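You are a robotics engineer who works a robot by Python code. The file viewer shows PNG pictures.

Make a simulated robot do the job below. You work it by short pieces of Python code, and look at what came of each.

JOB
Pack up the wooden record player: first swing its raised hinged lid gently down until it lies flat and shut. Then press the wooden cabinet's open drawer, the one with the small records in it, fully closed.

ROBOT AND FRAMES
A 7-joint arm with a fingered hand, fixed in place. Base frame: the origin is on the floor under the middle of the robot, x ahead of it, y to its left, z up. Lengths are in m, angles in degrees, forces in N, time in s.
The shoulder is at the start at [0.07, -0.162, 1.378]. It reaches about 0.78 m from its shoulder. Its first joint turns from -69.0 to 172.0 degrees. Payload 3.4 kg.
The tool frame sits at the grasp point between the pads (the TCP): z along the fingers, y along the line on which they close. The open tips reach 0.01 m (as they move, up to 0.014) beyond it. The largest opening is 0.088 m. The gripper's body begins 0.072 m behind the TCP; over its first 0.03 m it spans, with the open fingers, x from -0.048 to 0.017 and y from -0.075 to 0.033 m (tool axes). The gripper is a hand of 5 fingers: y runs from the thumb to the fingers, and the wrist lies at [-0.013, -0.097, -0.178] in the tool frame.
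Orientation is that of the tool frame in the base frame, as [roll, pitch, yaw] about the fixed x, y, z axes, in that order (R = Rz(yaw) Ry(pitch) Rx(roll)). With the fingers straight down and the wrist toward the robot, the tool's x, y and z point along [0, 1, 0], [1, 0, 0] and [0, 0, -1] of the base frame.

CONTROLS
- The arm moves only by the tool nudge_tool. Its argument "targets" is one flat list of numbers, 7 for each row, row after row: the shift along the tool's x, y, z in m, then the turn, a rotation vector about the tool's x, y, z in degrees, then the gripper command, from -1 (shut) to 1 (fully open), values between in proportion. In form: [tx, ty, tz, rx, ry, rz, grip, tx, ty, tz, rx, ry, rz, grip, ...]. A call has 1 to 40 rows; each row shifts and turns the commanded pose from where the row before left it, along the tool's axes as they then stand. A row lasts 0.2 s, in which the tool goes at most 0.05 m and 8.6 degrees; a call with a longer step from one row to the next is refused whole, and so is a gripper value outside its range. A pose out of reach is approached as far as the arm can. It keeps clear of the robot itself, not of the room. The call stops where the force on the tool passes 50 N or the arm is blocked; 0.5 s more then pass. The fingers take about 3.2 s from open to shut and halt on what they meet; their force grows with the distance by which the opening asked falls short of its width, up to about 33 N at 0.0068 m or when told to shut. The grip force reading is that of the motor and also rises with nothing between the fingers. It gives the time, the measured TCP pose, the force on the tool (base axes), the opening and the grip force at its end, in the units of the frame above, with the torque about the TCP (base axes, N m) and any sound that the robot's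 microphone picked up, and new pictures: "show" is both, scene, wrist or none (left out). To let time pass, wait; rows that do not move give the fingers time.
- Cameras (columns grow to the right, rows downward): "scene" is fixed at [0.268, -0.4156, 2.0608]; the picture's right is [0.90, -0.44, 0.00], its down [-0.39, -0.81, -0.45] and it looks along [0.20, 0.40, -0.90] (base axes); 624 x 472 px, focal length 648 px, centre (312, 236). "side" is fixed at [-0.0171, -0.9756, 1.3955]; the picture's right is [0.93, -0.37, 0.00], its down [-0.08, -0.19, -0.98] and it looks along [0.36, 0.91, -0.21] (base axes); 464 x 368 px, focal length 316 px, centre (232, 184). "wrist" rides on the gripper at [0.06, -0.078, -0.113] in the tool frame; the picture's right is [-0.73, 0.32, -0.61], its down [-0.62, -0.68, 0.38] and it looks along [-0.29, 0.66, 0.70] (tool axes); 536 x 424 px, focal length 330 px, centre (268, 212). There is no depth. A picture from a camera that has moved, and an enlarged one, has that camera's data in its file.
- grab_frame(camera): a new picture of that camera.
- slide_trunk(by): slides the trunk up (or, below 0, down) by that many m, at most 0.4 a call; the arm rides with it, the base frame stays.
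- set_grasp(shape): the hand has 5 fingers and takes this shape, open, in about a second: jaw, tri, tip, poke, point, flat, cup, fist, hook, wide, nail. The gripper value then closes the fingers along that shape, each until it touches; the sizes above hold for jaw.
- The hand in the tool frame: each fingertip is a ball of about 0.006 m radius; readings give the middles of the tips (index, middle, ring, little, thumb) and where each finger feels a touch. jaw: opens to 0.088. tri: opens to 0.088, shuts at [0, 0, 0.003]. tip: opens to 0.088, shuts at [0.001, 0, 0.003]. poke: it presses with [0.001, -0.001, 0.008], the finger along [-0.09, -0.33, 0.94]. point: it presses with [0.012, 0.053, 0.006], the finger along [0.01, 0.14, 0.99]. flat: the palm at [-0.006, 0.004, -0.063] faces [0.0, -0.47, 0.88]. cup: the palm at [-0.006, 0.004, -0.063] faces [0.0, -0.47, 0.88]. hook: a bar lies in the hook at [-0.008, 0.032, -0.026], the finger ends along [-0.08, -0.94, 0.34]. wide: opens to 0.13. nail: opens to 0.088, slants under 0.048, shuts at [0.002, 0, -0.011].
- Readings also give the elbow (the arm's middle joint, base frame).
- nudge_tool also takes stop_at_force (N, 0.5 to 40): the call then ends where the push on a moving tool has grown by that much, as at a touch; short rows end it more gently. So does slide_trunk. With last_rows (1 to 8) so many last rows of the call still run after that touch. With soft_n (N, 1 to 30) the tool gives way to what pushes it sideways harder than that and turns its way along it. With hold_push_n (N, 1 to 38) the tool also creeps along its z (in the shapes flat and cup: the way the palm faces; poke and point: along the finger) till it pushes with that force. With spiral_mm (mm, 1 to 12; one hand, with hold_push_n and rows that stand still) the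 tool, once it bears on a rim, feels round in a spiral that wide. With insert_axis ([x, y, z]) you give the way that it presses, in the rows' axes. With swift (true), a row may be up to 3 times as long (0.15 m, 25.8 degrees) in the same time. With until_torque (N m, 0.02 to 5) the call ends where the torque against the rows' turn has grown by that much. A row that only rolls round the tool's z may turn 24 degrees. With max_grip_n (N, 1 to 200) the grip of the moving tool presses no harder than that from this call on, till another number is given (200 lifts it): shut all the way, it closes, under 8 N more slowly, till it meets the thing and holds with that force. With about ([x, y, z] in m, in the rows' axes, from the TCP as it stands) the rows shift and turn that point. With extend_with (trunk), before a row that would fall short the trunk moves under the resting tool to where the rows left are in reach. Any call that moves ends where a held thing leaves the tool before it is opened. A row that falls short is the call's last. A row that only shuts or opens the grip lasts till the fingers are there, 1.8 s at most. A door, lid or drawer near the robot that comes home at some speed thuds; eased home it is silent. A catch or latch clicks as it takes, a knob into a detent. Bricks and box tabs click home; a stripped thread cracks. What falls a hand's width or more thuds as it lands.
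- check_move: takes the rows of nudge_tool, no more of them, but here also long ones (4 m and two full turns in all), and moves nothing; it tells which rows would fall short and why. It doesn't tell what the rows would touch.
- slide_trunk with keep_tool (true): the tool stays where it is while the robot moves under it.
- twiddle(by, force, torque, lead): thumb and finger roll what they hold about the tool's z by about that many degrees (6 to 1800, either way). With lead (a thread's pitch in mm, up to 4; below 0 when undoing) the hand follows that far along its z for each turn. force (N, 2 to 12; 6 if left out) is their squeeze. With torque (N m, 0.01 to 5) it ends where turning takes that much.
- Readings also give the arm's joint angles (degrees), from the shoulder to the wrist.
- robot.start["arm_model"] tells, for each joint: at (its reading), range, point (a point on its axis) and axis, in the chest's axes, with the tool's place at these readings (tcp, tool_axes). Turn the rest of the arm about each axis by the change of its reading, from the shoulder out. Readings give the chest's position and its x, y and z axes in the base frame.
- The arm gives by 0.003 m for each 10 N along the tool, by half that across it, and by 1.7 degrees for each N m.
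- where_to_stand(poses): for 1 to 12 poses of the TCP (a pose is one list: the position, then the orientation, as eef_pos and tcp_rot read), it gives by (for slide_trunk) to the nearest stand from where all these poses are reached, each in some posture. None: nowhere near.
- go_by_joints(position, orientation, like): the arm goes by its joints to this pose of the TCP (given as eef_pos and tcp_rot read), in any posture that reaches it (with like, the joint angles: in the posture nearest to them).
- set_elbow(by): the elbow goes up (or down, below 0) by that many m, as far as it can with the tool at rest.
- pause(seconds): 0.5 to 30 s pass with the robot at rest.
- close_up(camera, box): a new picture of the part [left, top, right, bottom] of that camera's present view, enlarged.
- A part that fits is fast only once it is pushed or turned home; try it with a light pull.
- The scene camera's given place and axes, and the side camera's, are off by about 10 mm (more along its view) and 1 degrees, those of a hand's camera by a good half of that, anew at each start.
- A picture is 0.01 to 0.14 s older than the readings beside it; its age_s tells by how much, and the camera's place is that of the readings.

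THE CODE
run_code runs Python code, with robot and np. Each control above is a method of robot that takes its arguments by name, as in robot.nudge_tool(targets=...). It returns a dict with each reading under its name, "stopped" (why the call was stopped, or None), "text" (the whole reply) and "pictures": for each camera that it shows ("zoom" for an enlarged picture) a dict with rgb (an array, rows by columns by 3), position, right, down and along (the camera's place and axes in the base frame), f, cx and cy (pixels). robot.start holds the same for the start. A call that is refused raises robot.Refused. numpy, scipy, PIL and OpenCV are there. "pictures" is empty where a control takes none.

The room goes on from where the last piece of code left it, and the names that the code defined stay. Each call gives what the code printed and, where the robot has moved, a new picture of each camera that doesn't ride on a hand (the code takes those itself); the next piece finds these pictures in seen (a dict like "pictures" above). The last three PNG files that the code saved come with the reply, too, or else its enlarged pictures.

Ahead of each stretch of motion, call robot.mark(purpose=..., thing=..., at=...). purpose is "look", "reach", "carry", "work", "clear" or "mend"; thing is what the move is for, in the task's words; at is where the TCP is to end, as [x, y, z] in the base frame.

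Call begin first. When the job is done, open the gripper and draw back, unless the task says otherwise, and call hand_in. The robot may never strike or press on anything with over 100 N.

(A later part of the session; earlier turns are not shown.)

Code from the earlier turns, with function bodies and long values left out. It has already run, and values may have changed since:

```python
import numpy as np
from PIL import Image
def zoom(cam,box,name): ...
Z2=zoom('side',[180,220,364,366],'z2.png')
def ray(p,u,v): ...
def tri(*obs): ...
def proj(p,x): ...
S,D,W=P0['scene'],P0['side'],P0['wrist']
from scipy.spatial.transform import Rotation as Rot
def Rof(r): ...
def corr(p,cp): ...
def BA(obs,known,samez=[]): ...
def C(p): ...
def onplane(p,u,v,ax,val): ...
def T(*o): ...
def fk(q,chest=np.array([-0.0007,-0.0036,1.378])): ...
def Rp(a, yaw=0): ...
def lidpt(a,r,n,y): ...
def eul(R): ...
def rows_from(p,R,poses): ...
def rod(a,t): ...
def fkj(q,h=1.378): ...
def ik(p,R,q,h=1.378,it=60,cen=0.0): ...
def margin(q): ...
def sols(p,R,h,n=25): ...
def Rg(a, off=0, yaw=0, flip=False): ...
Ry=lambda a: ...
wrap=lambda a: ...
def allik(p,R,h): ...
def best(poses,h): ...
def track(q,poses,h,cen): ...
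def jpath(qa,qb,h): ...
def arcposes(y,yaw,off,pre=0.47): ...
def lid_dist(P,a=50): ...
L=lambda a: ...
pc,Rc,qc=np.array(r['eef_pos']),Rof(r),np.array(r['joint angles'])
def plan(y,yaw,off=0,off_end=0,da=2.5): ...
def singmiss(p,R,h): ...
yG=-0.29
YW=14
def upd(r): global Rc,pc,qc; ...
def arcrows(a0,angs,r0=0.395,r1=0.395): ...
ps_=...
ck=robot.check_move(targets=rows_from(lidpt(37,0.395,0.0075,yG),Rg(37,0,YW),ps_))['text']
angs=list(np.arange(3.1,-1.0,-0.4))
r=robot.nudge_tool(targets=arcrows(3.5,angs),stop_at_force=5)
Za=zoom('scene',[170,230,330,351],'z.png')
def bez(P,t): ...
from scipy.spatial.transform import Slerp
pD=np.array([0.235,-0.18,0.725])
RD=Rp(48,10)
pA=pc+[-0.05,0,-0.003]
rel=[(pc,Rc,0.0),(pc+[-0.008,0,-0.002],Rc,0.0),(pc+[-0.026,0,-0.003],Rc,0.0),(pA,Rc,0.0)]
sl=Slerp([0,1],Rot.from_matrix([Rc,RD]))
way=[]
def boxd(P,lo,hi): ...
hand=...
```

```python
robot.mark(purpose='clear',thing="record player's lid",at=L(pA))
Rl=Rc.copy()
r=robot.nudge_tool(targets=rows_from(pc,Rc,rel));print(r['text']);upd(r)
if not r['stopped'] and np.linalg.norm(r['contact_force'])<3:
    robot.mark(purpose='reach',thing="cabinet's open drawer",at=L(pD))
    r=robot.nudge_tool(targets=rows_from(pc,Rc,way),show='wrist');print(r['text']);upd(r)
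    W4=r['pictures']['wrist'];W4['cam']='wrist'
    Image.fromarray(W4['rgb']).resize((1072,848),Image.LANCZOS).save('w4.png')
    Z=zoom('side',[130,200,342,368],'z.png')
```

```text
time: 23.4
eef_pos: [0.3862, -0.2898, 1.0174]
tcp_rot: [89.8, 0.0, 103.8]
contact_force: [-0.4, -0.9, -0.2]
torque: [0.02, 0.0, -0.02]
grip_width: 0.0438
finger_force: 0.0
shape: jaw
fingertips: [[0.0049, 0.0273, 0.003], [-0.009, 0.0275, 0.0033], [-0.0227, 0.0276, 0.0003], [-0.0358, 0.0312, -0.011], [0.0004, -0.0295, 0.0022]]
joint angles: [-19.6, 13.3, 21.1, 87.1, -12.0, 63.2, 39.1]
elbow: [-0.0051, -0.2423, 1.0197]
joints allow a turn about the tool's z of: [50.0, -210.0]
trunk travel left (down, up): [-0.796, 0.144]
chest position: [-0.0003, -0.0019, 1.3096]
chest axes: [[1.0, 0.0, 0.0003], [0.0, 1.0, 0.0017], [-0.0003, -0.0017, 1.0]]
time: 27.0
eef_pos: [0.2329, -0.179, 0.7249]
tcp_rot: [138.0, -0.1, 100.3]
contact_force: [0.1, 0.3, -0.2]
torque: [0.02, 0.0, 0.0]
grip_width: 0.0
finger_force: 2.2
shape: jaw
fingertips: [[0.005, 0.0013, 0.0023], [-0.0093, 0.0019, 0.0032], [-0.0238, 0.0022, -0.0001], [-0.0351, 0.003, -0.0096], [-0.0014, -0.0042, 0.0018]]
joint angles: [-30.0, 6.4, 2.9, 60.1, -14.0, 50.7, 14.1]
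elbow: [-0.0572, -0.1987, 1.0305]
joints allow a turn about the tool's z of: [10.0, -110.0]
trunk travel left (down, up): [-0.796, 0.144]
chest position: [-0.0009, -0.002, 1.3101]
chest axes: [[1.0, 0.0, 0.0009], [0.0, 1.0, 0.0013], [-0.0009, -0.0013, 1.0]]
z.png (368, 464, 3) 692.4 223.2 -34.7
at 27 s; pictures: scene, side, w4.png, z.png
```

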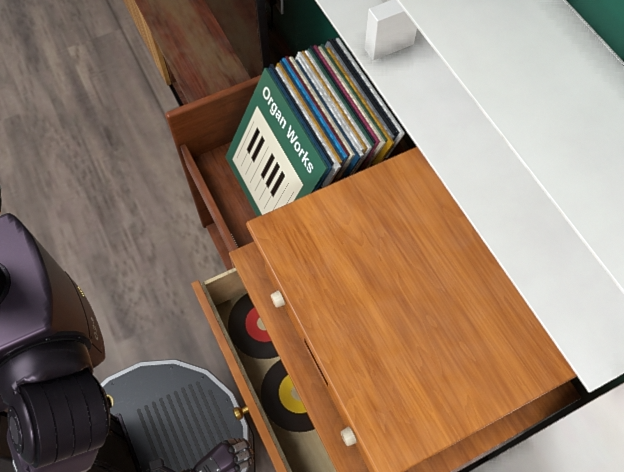

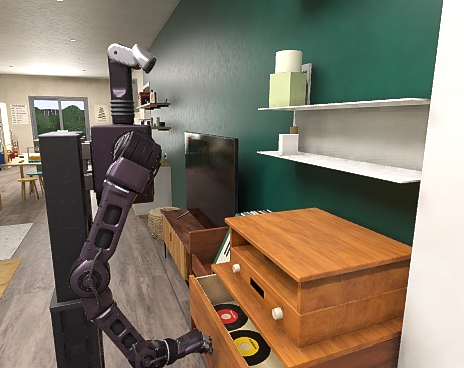

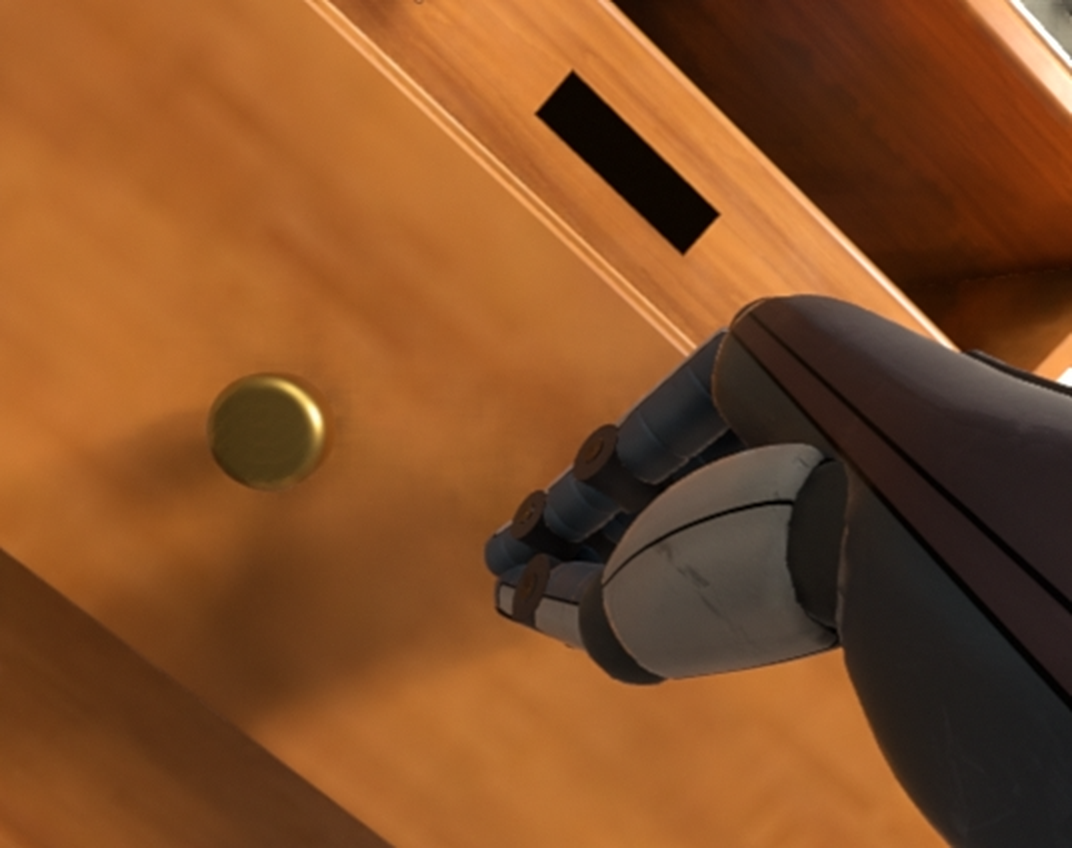

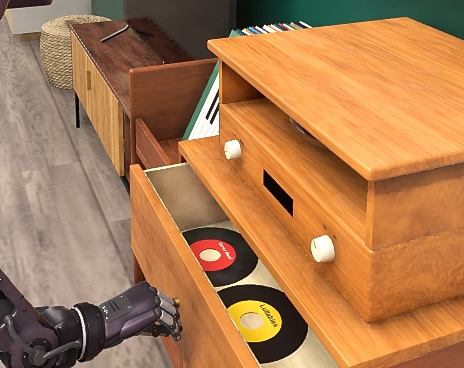

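```python
robot.mark(purpose='work',thing="cabinet's open drawer",at=[0.365,-0.18,0.725])
steps=[0.01]*10+[0.004]*3+[0.003]*16
rows=[]
for s_ in steps: rows+=L(Rc.T@np.array([s_,0,0]))+[0,0,0,-1]
r=robot.nudge_tool(targets=rows,stop_at_force=16,show='wrist');print(r['text']);upd(r)
W5=r['pictures']['wrist'];W5['cam']='wrist'
Image.fromarray(W5['rgb']).resize((1072,848),Image.LANCZOS).save('w4.png')
Z=zoom('side',[180,245,335,368],'z.png')
Zb=zoom('scene',[170,230,330,351],'z2.png')
```

```text
time: 34.0
eef_pos: [0.3594, -0.1802, 0.7255]
tcp_rot: [137.8, 0.0, 100.2]
contact_force: [-7.3, 0.1, 1.8]
torque: [0.0, -0.11, -0.1]
grip_width: 0.0
finger_force: 2.6
shape: jaw
fingertips: [[0.0036, 0.0026, 0.0039], [-0.0089, -0.0019, 0.0024], [-0.0233, 0.0, 0.0003], [-0.0351, 0.003, -0.0096], [-0.0006, -0.0053, 0.0017]]
touch: [-, [-0.0115, 0.0161, -0.0007], [-0.0258, 0.016, -0.0045], -, -]
joint angles: [-13.9, 7.7, -0.2, 54.9, -14.6, 40.1, 17.0]
elbow: [0.0246, -0.2035, 1.0062]
joints allow a turn about the tool's z of: [40.0, -260.0]
trunk travel left (down, up): [-0.797, 0.143]
chest position: [-0.002, -0.0021, 1.3104]
chest axes: [[1.0, 0.0001, 0.0019], [-0.0001, 1.0, 0.0013], [-0.0019, -0.0013, 1.0]]
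heard: click
stopped in row 22: the force on the tool changed by as much as was asked; the commanded pose now lies on the row's line, as far along as the tool got
z.png (368, 464, 3) 946.4 155.7 -182.5
z2.png (472, 624, 3) 2528.8 553.8 23.5
at 34 s; pictures: scene, side, w4.png, z.png, z2.png
```

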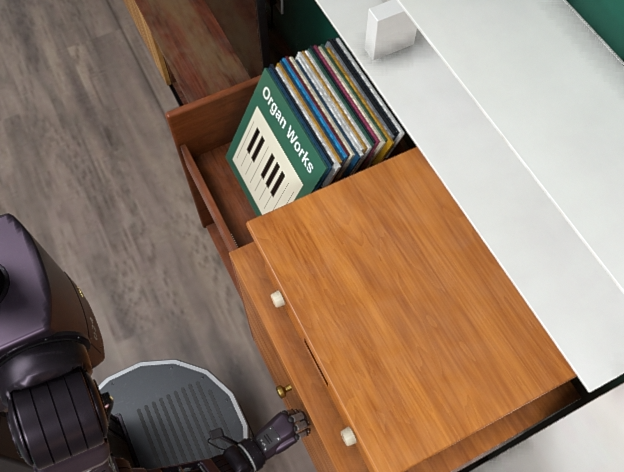

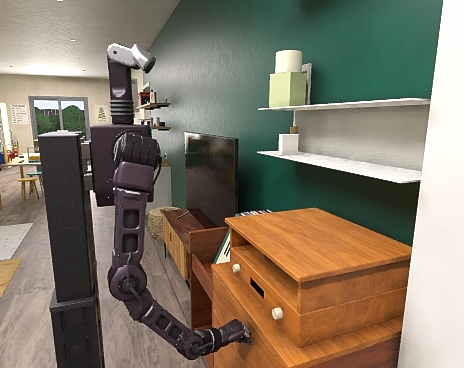

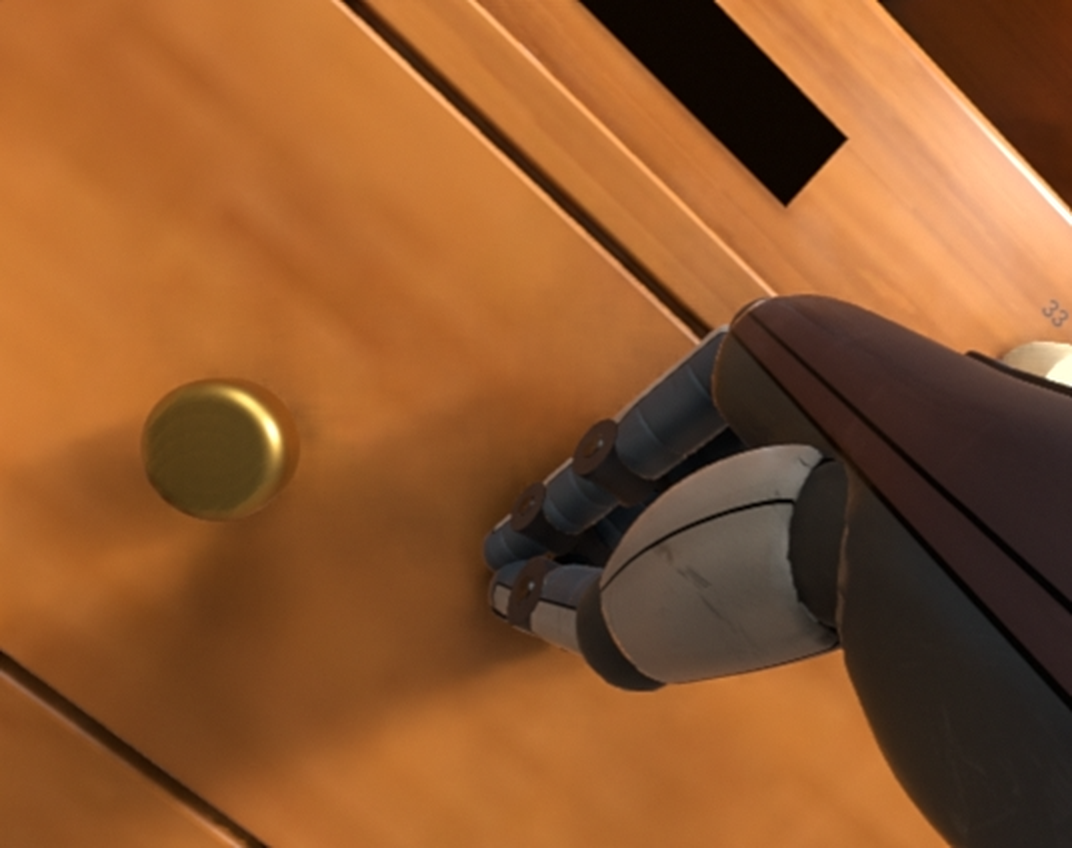

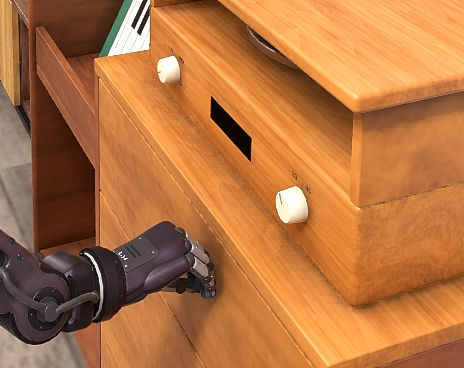

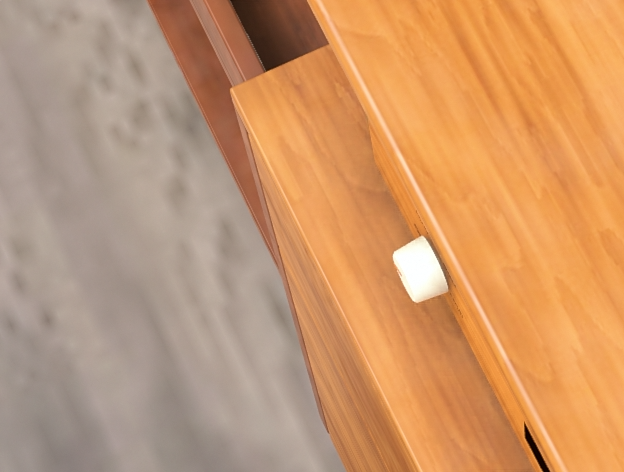

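```python
pE=np.array([0.235,-0.2,0.76])
robot.mark(purpose='clear',thing="cabinet's drawer",at=L(pE))
ps_=[(pc+(pE-pc)*(3*s_**2-2*s_**3),Rc,-1 if s_<0.25 else 1) for s_ in np.linspace(0,1,13)[1:]]
r=robot.nudge_tool(targets=rows_from(pc,Rc,ps_)+[0,0,0,0,0,0,1],show='wrist');print(r['text']);upd(r)
W6=r['pictures']['wrist'];W6['cam']='wrist'
Image.fromarray(W6['rgb']).resize((1072,848),Image.LANCZOS).save('w4.png')
Zc=zoom('side',[195,190,419,368],'z.png');Zc['cam']='side'
Zd=zoom('scene',[180,280,434,472],'z2.png');Zd['cam']='scene'
```

```text
time: 36.6
eef_pos: [0.2373, -0.2009, 0.7604]
tcp_rot: [138.0, -0.1, 100.4]
contact_force: [0.7, 0.1, 0.0]
torque: [0.02, -0.01, -0.02]
grip_width: 0.082
finger_force: 0.1
shape: jaw
fingertips: [[0.0047, 0.0494, 0.002], [-0.0091, 0.0511, 0.003], [-0.024, 0.0503, -0.0002], [-0.0362, 0.047, -0.0162], [0.0002, -0.0506, 0.0009]]
joint angles: [-36.2, 10.0, 2.8, 73.9, -12.2, 43.1, 17.3]
elbow: [-0.0876, -0.22, 1.0469]
joints allow a turn about the tool's z of: [20.0, -110.0]
trunk travel left (down, up): [-0.797, 0.143]
chest position: [-0.0009, -0.0028, 1.3106]
chest axes: [[1.0, 0.0, 0.001], [0.0, 1.0, 0.0015], [-0.001, -0.0015, 1.0]]
z.png (368, 464, 3) 654.0 76.9 -12.4
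z2.png (472, 624, 3) 1592.9 324.3 -107.8
at 37 s; pictures: scene, side, w4.png, z.png, z2.png
```

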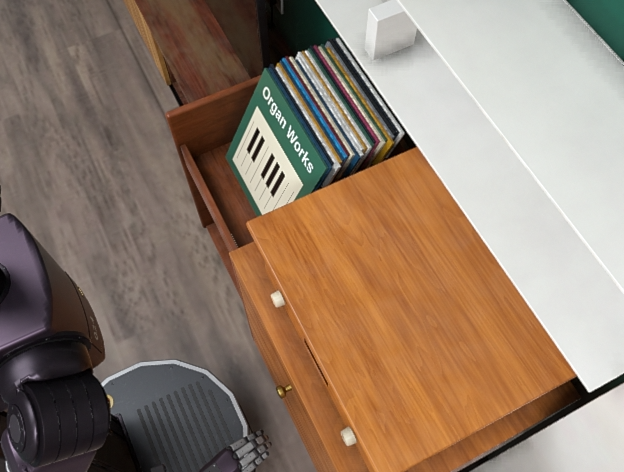

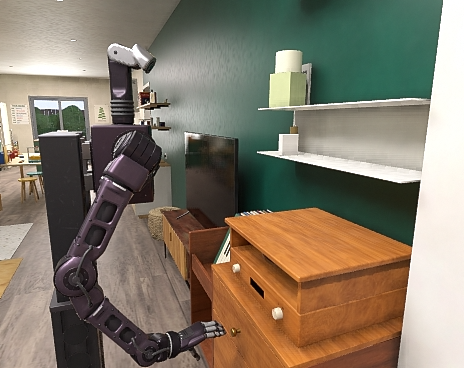

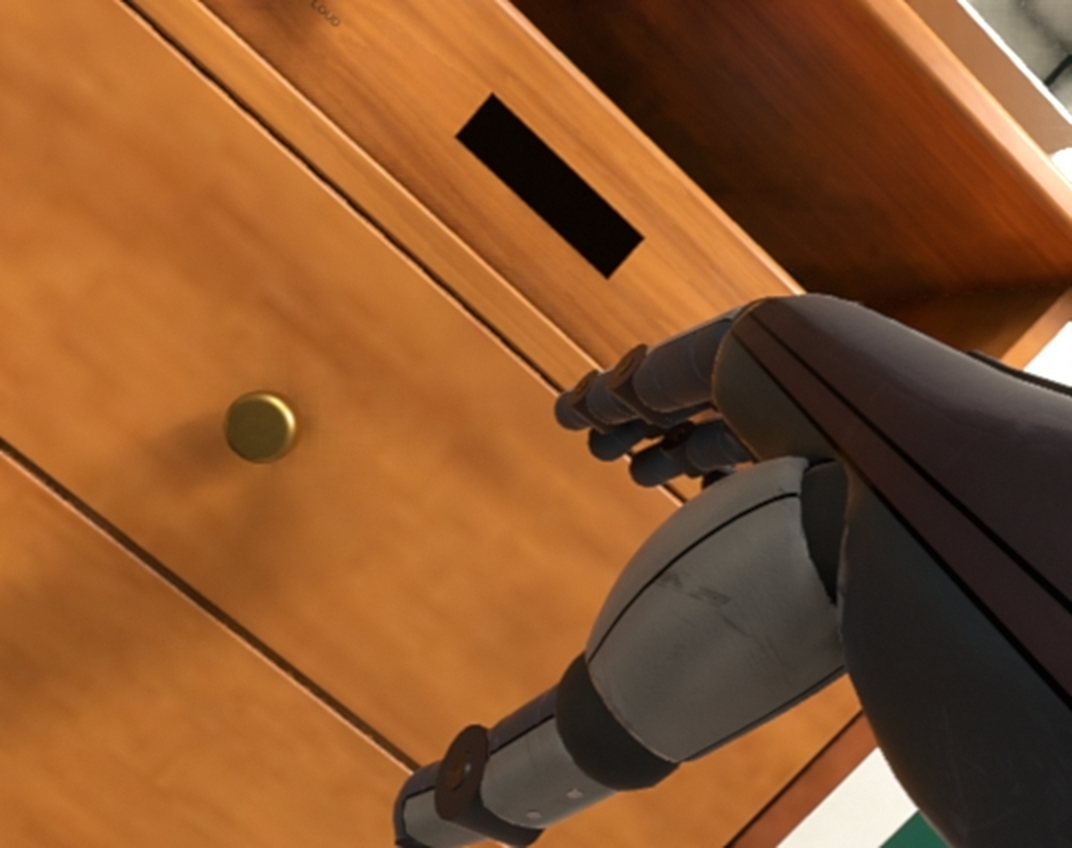

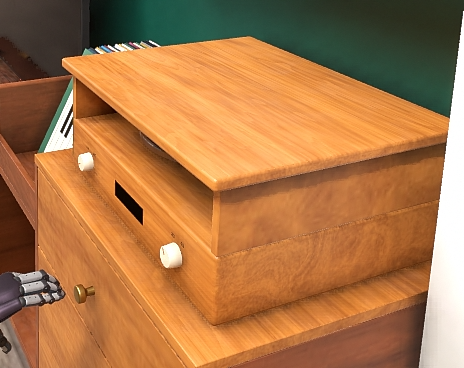

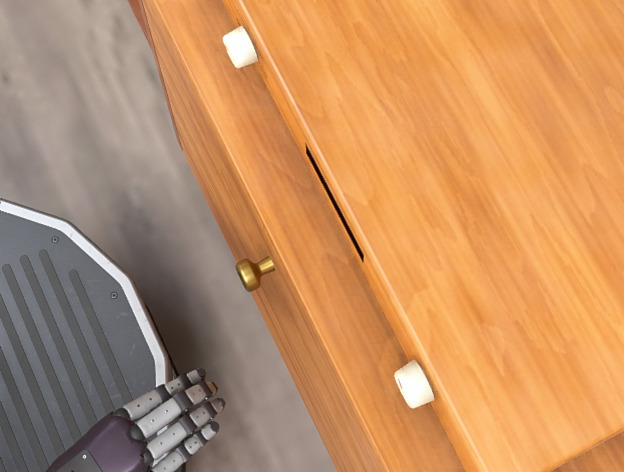

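Request:
hand_in()

```text
Handed in.
```

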